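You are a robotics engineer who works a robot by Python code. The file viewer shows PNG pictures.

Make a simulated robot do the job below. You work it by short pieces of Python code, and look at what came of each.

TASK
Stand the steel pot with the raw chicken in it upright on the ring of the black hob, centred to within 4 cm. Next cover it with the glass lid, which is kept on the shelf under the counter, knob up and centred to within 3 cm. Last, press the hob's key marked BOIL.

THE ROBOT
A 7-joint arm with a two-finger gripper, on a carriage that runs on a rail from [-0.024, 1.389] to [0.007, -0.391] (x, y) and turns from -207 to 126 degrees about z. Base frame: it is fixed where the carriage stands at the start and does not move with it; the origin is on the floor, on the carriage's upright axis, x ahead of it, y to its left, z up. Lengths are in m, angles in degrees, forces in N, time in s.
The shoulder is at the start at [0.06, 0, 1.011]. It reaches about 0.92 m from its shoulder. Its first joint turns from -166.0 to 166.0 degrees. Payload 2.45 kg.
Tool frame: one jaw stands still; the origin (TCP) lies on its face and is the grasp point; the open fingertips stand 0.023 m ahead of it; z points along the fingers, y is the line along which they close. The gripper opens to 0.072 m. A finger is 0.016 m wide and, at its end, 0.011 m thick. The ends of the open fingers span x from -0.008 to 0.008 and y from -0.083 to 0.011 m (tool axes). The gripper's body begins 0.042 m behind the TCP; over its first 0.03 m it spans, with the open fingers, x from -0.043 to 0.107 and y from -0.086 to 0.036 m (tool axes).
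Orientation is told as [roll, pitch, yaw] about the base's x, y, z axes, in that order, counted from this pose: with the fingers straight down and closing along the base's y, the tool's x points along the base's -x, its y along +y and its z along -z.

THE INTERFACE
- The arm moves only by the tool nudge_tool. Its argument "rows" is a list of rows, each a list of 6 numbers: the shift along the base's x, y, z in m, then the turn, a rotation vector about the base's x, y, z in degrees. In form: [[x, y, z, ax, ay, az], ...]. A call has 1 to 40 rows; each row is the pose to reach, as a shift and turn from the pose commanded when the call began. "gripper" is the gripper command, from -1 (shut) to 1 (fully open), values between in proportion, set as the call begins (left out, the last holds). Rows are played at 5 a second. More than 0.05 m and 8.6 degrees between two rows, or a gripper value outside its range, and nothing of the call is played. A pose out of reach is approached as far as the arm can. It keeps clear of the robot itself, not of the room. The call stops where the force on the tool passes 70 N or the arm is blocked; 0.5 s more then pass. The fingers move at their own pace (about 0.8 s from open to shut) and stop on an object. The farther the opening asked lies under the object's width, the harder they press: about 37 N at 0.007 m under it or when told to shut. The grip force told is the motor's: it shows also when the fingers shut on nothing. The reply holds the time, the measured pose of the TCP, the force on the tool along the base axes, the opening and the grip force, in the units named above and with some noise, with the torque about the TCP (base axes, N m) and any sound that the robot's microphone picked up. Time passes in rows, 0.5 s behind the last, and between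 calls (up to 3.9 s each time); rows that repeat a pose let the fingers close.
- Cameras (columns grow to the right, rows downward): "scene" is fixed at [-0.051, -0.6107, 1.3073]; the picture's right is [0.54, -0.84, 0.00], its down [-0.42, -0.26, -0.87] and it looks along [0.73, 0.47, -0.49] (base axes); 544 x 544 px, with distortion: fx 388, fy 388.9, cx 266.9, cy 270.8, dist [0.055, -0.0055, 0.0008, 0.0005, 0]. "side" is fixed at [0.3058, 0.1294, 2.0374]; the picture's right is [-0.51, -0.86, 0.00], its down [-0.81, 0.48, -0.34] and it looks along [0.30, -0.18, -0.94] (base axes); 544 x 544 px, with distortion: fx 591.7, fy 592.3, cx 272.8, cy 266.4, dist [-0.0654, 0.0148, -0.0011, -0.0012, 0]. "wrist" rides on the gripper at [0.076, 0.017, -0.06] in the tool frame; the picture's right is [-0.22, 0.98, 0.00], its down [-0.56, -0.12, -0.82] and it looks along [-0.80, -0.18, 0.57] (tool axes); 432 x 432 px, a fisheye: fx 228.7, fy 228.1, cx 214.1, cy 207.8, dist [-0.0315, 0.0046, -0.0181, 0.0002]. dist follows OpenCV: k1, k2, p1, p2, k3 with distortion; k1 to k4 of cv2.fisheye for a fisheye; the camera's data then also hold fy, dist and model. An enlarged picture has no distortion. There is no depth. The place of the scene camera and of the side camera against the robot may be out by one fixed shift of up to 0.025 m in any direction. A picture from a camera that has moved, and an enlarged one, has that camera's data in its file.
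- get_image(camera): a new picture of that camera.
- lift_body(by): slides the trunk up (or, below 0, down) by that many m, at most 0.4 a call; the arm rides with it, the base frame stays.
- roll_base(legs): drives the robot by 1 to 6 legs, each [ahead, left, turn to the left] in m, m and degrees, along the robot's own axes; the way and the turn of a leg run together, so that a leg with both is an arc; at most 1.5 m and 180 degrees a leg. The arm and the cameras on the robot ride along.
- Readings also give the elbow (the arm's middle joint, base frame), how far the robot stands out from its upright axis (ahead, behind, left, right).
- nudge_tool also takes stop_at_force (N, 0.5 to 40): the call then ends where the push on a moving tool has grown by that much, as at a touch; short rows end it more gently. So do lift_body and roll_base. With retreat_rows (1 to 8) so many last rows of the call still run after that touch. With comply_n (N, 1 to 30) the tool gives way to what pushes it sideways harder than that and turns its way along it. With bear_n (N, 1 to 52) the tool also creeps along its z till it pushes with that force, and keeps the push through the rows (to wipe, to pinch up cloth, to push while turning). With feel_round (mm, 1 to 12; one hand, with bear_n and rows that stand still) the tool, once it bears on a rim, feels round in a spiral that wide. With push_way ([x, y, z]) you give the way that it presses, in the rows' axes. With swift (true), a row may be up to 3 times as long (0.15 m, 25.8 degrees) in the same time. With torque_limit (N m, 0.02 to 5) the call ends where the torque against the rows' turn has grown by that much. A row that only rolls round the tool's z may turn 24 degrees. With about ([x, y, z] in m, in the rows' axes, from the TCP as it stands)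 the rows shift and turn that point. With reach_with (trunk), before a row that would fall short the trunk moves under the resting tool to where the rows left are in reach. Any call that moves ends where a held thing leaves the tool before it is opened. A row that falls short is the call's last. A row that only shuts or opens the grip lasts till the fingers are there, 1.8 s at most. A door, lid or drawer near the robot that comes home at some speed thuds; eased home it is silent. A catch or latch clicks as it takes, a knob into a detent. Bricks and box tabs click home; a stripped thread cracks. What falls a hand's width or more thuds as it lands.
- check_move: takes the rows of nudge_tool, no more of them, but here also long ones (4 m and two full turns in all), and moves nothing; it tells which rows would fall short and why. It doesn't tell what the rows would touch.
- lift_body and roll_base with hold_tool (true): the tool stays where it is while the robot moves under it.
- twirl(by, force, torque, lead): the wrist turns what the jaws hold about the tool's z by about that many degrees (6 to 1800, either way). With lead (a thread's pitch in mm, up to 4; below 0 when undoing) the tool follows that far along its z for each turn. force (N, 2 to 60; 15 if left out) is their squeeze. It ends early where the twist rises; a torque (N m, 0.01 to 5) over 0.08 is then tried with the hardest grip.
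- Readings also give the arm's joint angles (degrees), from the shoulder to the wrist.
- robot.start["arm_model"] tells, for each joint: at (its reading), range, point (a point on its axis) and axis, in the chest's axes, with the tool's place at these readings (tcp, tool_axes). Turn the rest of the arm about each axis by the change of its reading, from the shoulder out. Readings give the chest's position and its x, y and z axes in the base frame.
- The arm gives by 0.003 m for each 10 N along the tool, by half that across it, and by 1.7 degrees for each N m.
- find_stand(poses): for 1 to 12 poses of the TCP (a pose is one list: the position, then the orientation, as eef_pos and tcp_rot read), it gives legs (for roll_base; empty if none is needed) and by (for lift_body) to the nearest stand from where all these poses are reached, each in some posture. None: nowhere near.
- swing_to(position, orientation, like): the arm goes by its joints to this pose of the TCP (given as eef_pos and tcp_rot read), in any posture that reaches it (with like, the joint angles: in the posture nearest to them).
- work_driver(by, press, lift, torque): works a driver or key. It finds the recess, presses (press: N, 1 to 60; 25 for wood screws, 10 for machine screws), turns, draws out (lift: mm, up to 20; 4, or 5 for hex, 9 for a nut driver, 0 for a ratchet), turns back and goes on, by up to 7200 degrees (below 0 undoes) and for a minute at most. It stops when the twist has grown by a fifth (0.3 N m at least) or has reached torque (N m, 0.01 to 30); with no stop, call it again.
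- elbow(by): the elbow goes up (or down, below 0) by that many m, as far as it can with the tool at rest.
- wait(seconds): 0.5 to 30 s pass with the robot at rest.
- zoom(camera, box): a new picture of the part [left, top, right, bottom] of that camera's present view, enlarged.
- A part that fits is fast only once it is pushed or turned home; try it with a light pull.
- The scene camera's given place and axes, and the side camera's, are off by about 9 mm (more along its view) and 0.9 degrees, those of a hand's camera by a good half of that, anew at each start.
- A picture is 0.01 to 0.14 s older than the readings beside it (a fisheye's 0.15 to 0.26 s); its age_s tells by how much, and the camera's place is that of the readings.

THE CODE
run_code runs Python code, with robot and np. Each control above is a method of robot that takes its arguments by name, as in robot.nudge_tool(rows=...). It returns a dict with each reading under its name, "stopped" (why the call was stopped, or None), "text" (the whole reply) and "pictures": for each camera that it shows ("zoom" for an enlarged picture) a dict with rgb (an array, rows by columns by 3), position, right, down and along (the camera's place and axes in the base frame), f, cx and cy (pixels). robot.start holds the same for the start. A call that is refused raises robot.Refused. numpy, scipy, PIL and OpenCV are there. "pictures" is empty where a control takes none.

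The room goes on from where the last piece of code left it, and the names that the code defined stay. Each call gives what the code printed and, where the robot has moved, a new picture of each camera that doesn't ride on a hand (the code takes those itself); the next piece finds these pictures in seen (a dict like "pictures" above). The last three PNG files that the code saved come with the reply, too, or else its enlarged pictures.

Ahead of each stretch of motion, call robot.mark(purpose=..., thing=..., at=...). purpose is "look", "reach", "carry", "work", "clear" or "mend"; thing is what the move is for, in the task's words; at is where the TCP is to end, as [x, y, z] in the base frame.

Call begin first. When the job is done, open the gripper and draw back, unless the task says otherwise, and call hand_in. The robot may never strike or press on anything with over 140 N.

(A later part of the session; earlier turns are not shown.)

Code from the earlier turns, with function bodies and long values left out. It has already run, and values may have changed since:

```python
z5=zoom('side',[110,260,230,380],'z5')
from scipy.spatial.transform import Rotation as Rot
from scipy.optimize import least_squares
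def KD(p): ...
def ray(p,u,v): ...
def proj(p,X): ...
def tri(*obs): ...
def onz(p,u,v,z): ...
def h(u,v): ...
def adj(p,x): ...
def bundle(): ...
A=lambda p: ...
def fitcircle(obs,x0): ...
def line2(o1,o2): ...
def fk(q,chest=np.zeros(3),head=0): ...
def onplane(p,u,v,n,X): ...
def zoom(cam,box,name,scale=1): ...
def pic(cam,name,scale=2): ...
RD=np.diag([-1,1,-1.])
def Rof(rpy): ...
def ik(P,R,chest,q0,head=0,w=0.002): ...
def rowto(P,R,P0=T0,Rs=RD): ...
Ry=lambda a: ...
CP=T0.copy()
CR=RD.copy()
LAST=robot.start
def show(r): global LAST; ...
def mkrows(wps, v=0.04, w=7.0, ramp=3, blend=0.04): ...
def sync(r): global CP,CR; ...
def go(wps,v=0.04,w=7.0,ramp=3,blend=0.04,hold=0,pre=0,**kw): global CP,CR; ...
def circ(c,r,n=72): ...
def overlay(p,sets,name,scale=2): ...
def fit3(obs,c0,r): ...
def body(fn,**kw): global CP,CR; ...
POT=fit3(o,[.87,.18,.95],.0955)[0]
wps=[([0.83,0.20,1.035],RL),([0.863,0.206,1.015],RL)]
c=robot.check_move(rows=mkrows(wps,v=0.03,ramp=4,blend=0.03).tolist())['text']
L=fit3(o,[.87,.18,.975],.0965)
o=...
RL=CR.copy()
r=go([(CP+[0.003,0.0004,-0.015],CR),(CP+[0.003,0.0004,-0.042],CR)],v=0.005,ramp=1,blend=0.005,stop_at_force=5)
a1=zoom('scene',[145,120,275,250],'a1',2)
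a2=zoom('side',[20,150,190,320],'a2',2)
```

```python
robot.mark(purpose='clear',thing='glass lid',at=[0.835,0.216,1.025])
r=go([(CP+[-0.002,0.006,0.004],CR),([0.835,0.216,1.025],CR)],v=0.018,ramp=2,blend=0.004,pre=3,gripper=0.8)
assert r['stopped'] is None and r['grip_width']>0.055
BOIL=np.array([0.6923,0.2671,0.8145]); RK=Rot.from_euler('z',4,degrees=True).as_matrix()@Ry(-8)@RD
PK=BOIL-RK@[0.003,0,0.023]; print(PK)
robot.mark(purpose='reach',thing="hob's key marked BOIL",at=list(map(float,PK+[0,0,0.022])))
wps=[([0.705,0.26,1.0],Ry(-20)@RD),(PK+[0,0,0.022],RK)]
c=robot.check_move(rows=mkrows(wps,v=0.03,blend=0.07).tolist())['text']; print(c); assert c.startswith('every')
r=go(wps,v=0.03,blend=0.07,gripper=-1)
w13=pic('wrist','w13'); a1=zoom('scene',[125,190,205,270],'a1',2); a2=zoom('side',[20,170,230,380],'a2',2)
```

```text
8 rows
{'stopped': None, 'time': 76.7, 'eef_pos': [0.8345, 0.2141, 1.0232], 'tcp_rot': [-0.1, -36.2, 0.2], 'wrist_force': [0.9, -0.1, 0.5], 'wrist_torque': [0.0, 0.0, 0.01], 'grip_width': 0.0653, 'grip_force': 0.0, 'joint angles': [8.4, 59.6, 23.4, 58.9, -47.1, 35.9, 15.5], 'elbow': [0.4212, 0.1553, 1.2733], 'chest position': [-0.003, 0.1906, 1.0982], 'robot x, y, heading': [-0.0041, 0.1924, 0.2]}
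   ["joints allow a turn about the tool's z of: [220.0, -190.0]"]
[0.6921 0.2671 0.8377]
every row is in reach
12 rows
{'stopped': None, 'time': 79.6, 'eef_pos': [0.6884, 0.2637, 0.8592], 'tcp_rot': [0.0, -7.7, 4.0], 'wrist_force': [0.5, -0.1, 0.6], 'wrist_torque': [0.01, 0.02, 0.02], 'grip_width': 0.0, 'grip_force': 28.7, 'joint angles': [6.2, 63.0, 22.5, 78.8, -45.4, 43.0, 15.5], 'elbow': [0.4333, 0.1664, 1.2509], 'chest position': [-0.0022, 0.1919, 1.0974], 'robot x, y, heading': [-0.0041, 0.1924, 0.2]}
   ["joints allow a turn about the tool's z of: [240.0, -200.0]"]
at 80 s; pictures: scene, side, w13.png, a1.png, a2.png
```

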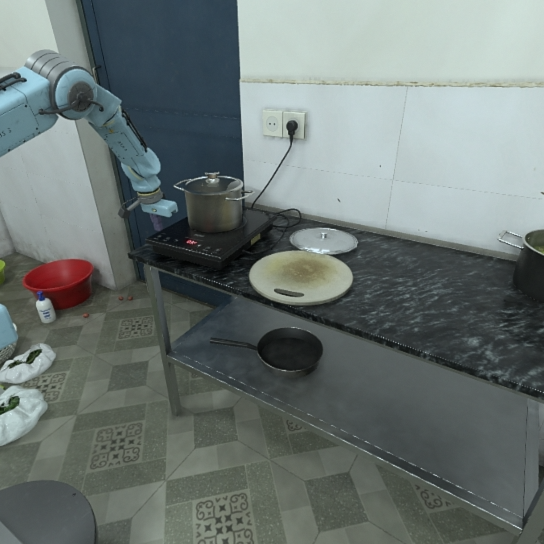

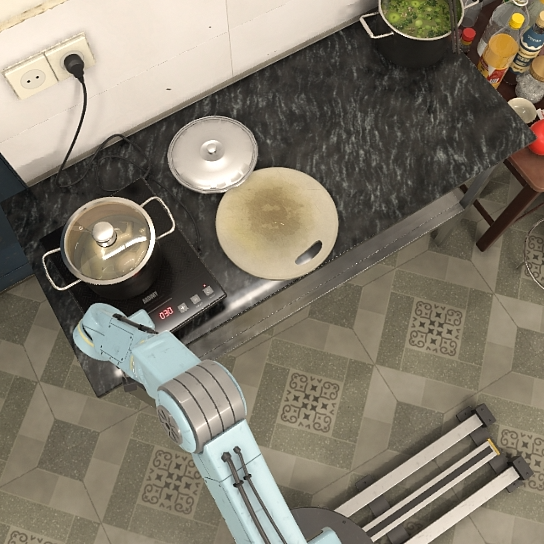

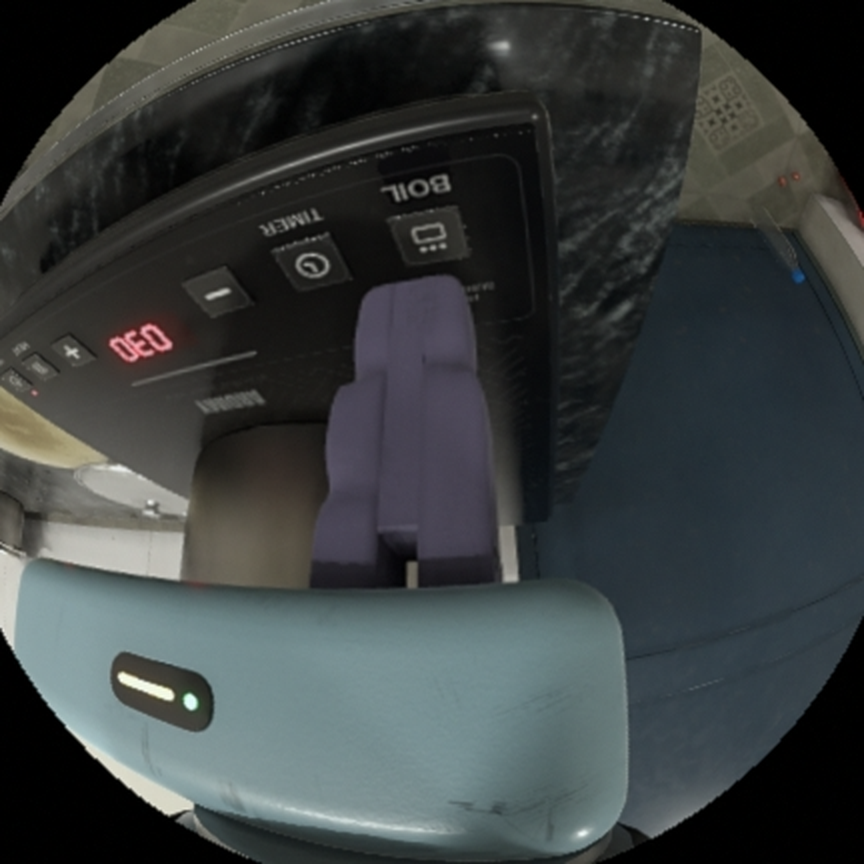

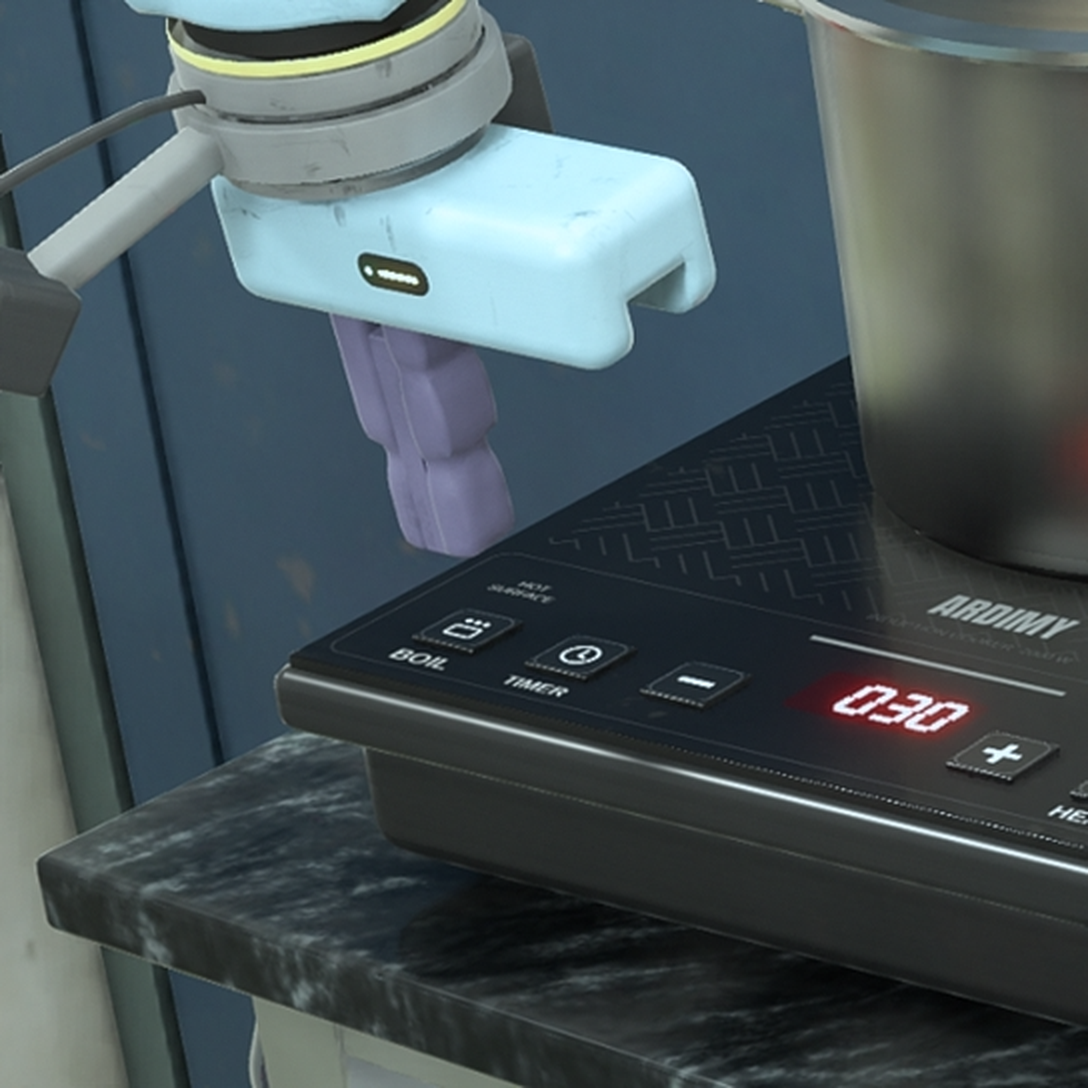

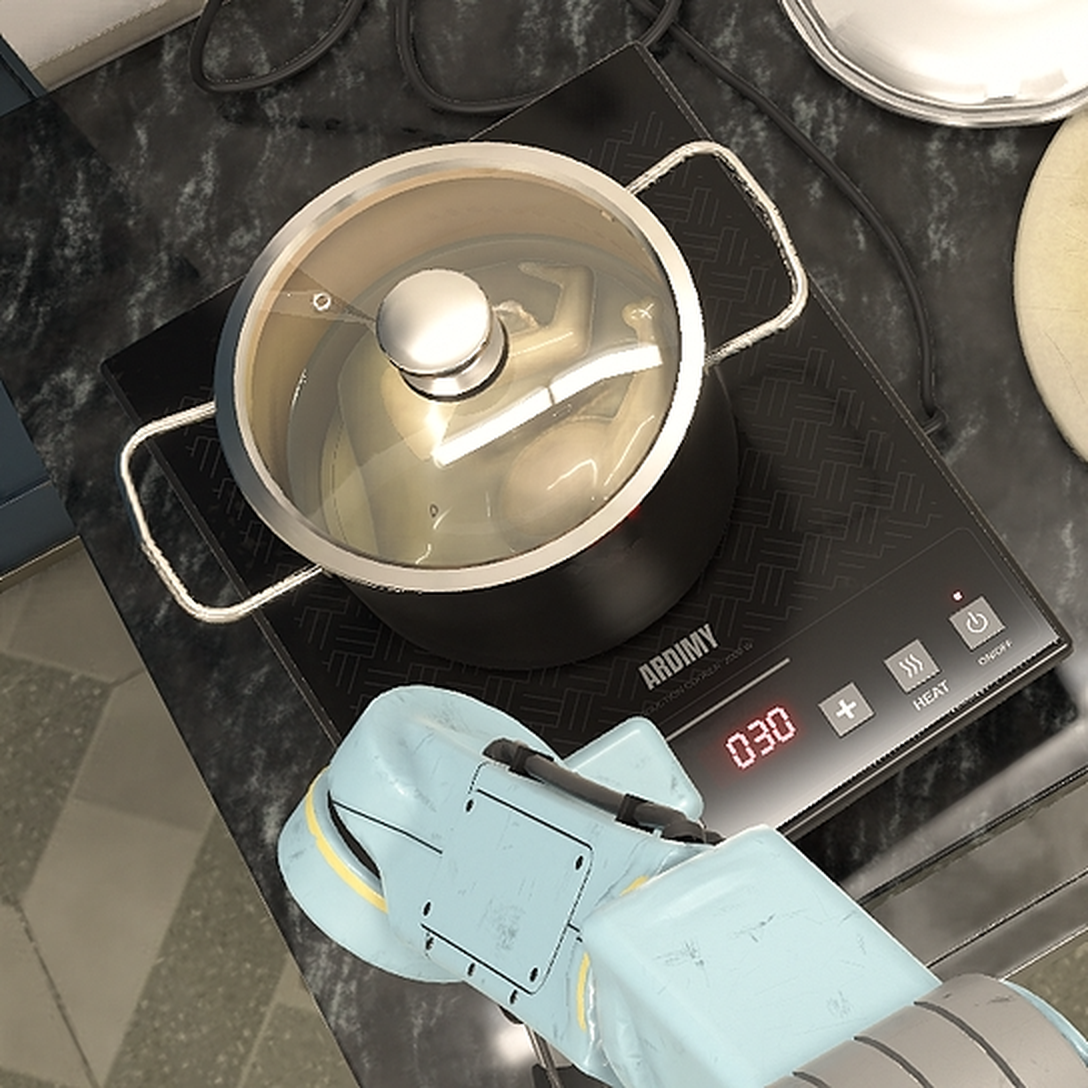

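```python
T=np.array(LAST['eef_pos']);R=Rof(LAST['tcp_rot'])
print('key',tri((A(w13),*h(430,238)),(A(a1),*h(467,627)),(A(z5),62,395)),onz(A(w13),*h(430,238),0.814))
print('corners',[onz(A(w13),*h(*q),0.814) for q in [(391,217),(459,207),(468,257),(403,266)]])
print('tip edge seen',tri((A(w13),*h(409,281)),(A(a1),*h(440,551))),'model',T+R@[0.008,0,0.023])
print(np.array(w13['position'])-(T+R@[0.076,0.017,-0.06]))
print('knob',onz(A(a2),*h(434,321),0.984))
```

```text
key (array([0.692 , 0.267 , 0.8144]), [0.0016, 0.0012, 0.0006]) [0.6903 0.2675 0.814 ]
corners [array([0.6819, 0.2594, 0.814 ]), array([0.6816, 0.2757, 0.814 ]), array([0.6985, 0.2763, 0.814 ]), array([0.6989, 0.259 , 0.814 ])]
tip edge seen (array([0.6843, 0.2633, 0.8366]), [0.0015, 0.0015]) model [0.6836 0.2634 0.8353]
[-0.0003  0.0005  0.0007]
knob [0.8665 0.1831 0.984 ]
at 80 s; pictures: none, as the robot has not moved
```

```python
robot.mark(purpose='work',thing="hob's key marked BOIL",at=[0.6925,0.2675,0.836])
dx,dy=0.0042,0.004
rows=[[dx*min(1,i/2),dy*min(1,i/2),-z,0,0,0] for i,z in enumerate([0.005,0.010,0.015,0.019,0.022,0.025,0.028,0.031],1)]
rows+=[[dx,dy,z,0,0,0] for z in (-0.021,-0.003,0.015)]
r=robot.nudge_tool(rows=rows,stop_at_force=8,retreat_rows=3); show(r); sync(r)
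w14=pic('wrist','w14'); a1=zoom('scene',[135,170,255,290],'a1',2)
```

```text
{'stopped': None, 'time': 82.8, 'eef_pos': [0.6963, 0.2691, 0.8821], 'tcp_rot': [-0.1, -7.8, 4.0], 'wrist_force': [-0.2, -0.5, 1.2], 'wrist_torque': [0.0, -0.02, 0.03], 'grip_width': 0.0, 'grip_force': 29.0, 'joint angles': [5.6, 61.5, 22.7, 77.3, -44.3, 45.9, 13.3], 'elbow': [0.4294, 0.1704, 1.2577], 'chest position': [-0.0025, 0.192, 1.0974], 'robot x, y, heading': [-0.0041, 0.1925, 0.2]}
   ["joints allow a turn about the tool's z of: [240.0, -190.0]", 'a touch in row 8; it went on from row 9', 'heard: click']
at 83 s; pictures: scene, side, w14.png, a1.png
```

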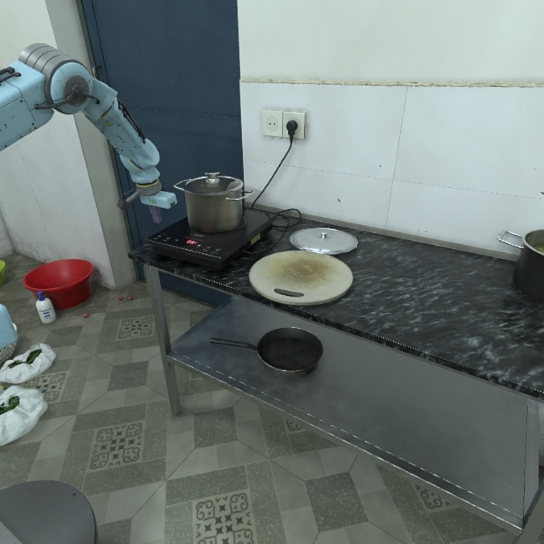

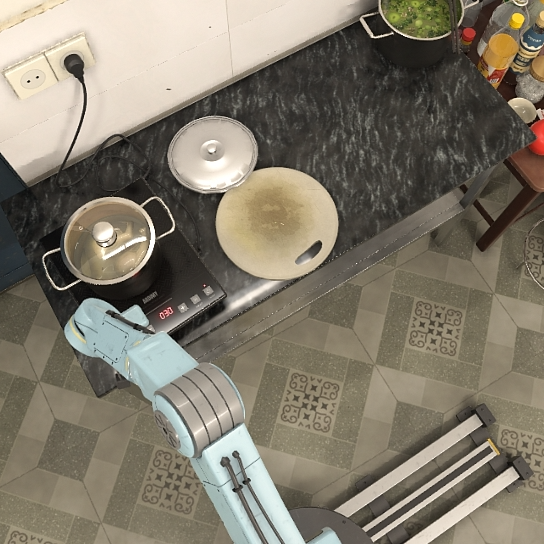

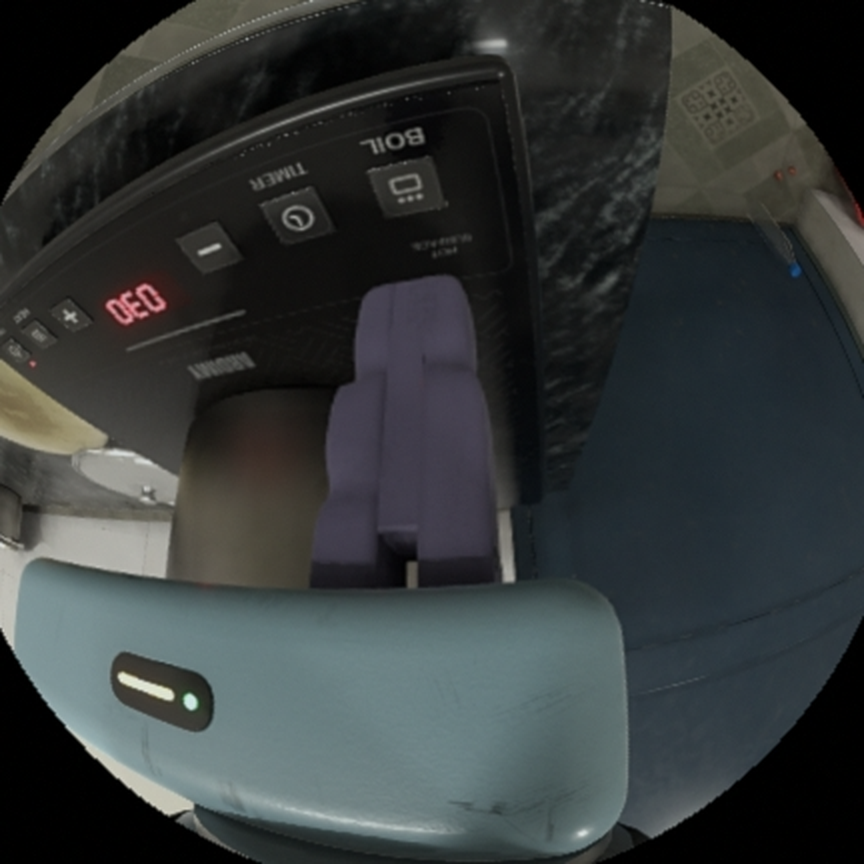

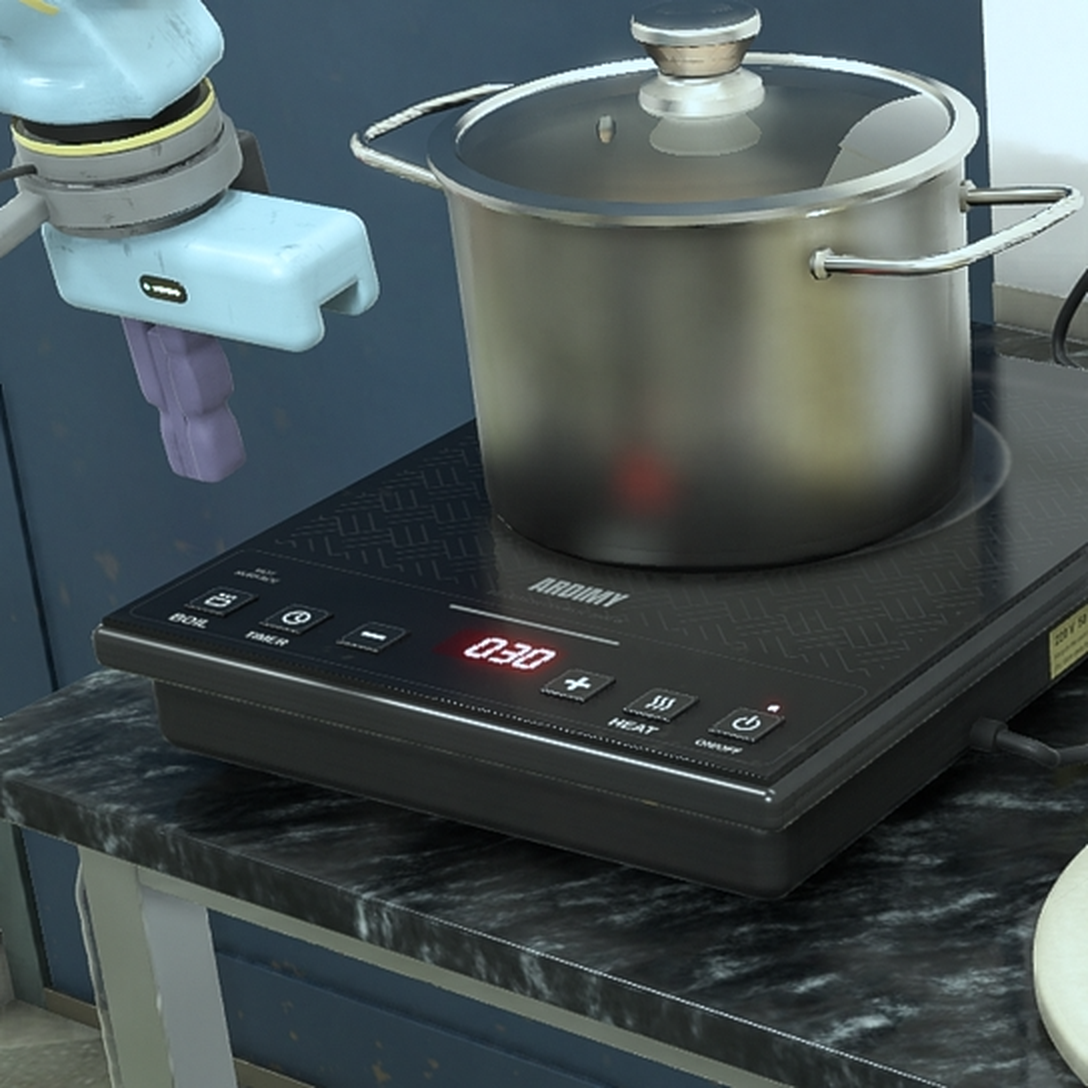

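```python
robot.mark(purpose='clear',thing="hob's key marked BOIL",at=[0.53,0.27,0.98])
r=go([([0.53,0.27,0.98],CR)],v=0.035,gripper=1)
a1=zoom('scene',[135,160,275,300],'a1',2); a2=zoom('side',[20,170,230,380],'a2',2)
o=[(a2,*h(*q)) for q in [(213,385),(480,141),(706,350),(445,592),(300,207),(630,188),(645,500),(260,517)]]
lidc=least_squares(lambda x:[np.linalg.norm(onz(A(p),u,v,0.945)[:2]-x[:2])-x[2] for p,u,v in o],[.87,.18,.096]).x
print('lid',lidc,'off pot',np.linalg.norm(lidc[:2]-POT[:2]),'pot off ring',np.linalg.norm(POT[:2]-[0.884,0.1833]))
```

```text
9 rows
{'stopped': None, 'time': 85.0, 'eef_pos': [0.5276, 0.2687, 0.98], 'tcp_rot': [0.1, -7.9, 3.9], 'wrist_force': [-0.7, 0.5, 0.2], 'wrist_torque': [0.0, 0.07, 0.0], 'grip_width': 0.0722, 'grip_force': 0.2, 'joint angles': [9.0, 35.1, 24.4, 116.0, -41.7, 31.6, 28.2], 'elbow': [0.3178, 0.1686, 1.4109], 'chest position': [-0.0021, 0.1919, 1.0977], 'robot x, y, heading': [-0.0041, 0.1924, 0.2]}
   ["joints allow a turn about the tool's z of: [300.0, -220.0]"]
lid [0.8668 0.1834 0.0964] off pot 0.0016726568482189287 pot off ring 0.016757165479493116
at 85 s; pictures: scene, side, a1.png, a2.png
```

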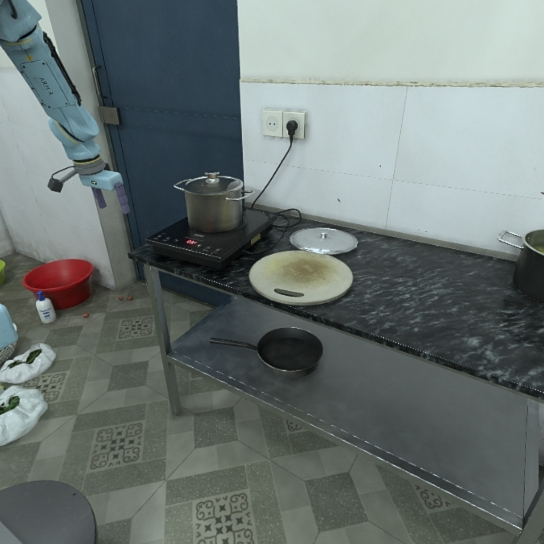

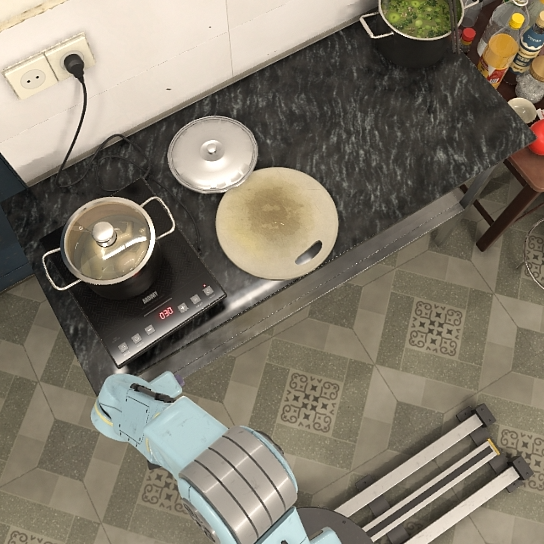

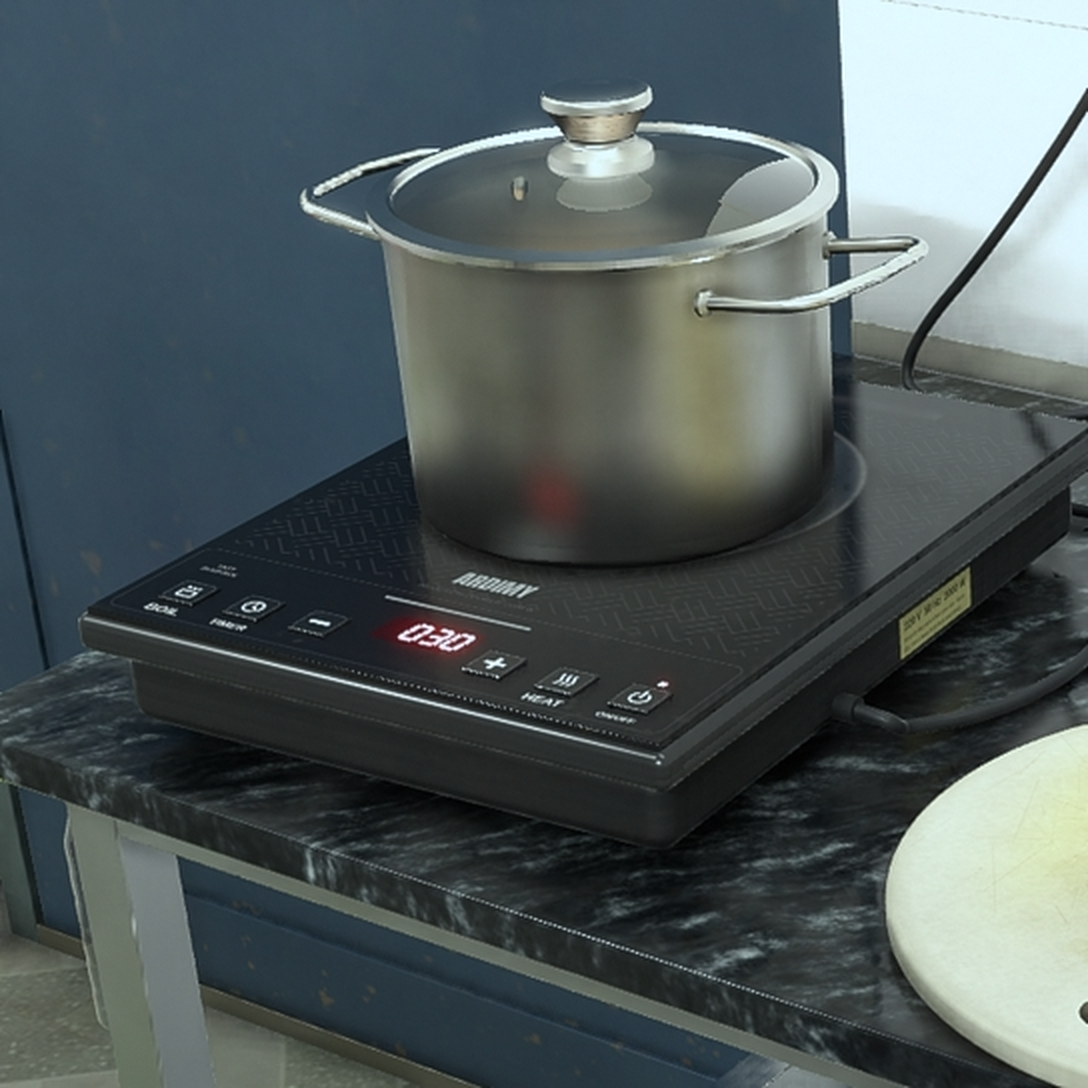

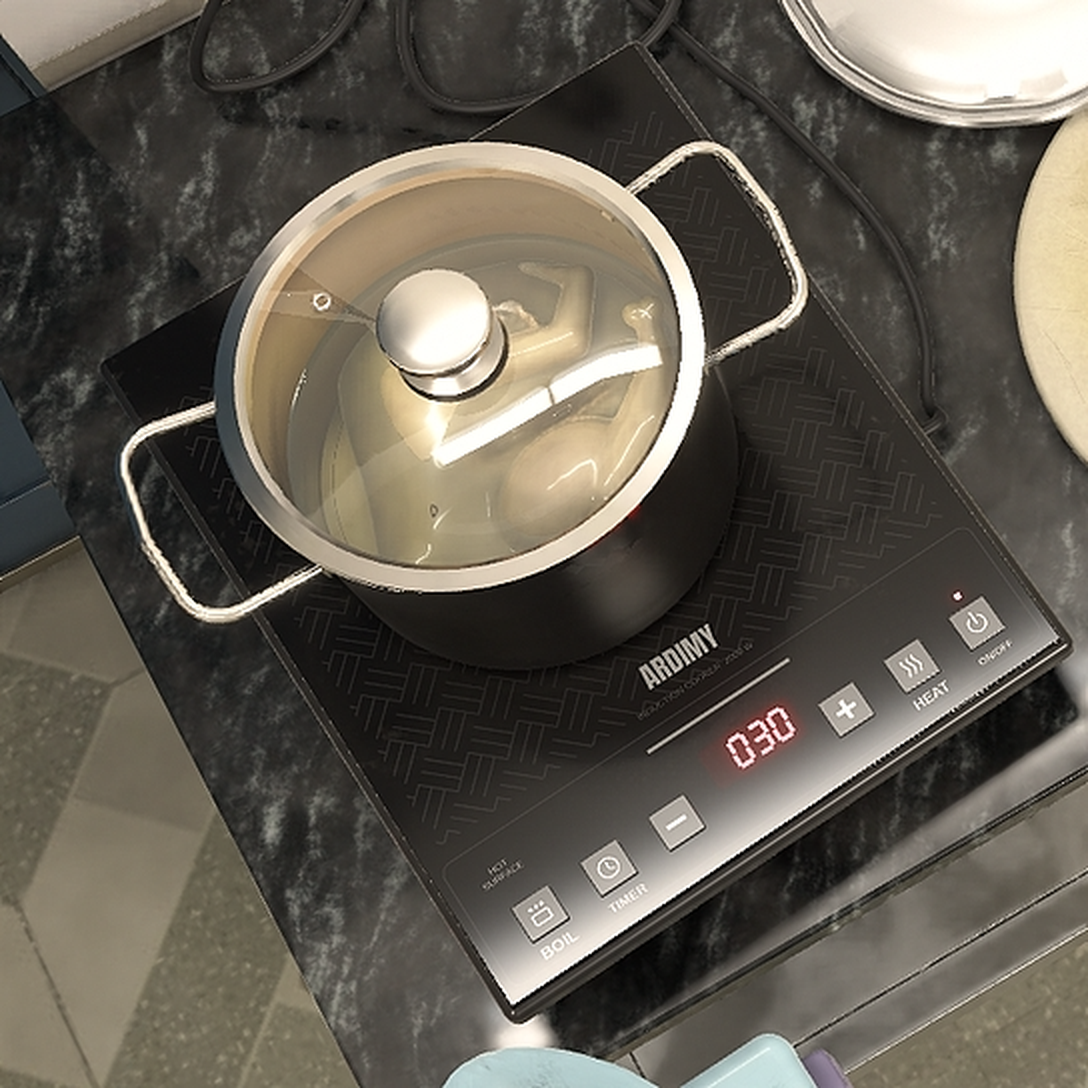

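Request:
hand_in()

```text
Handed in.
```

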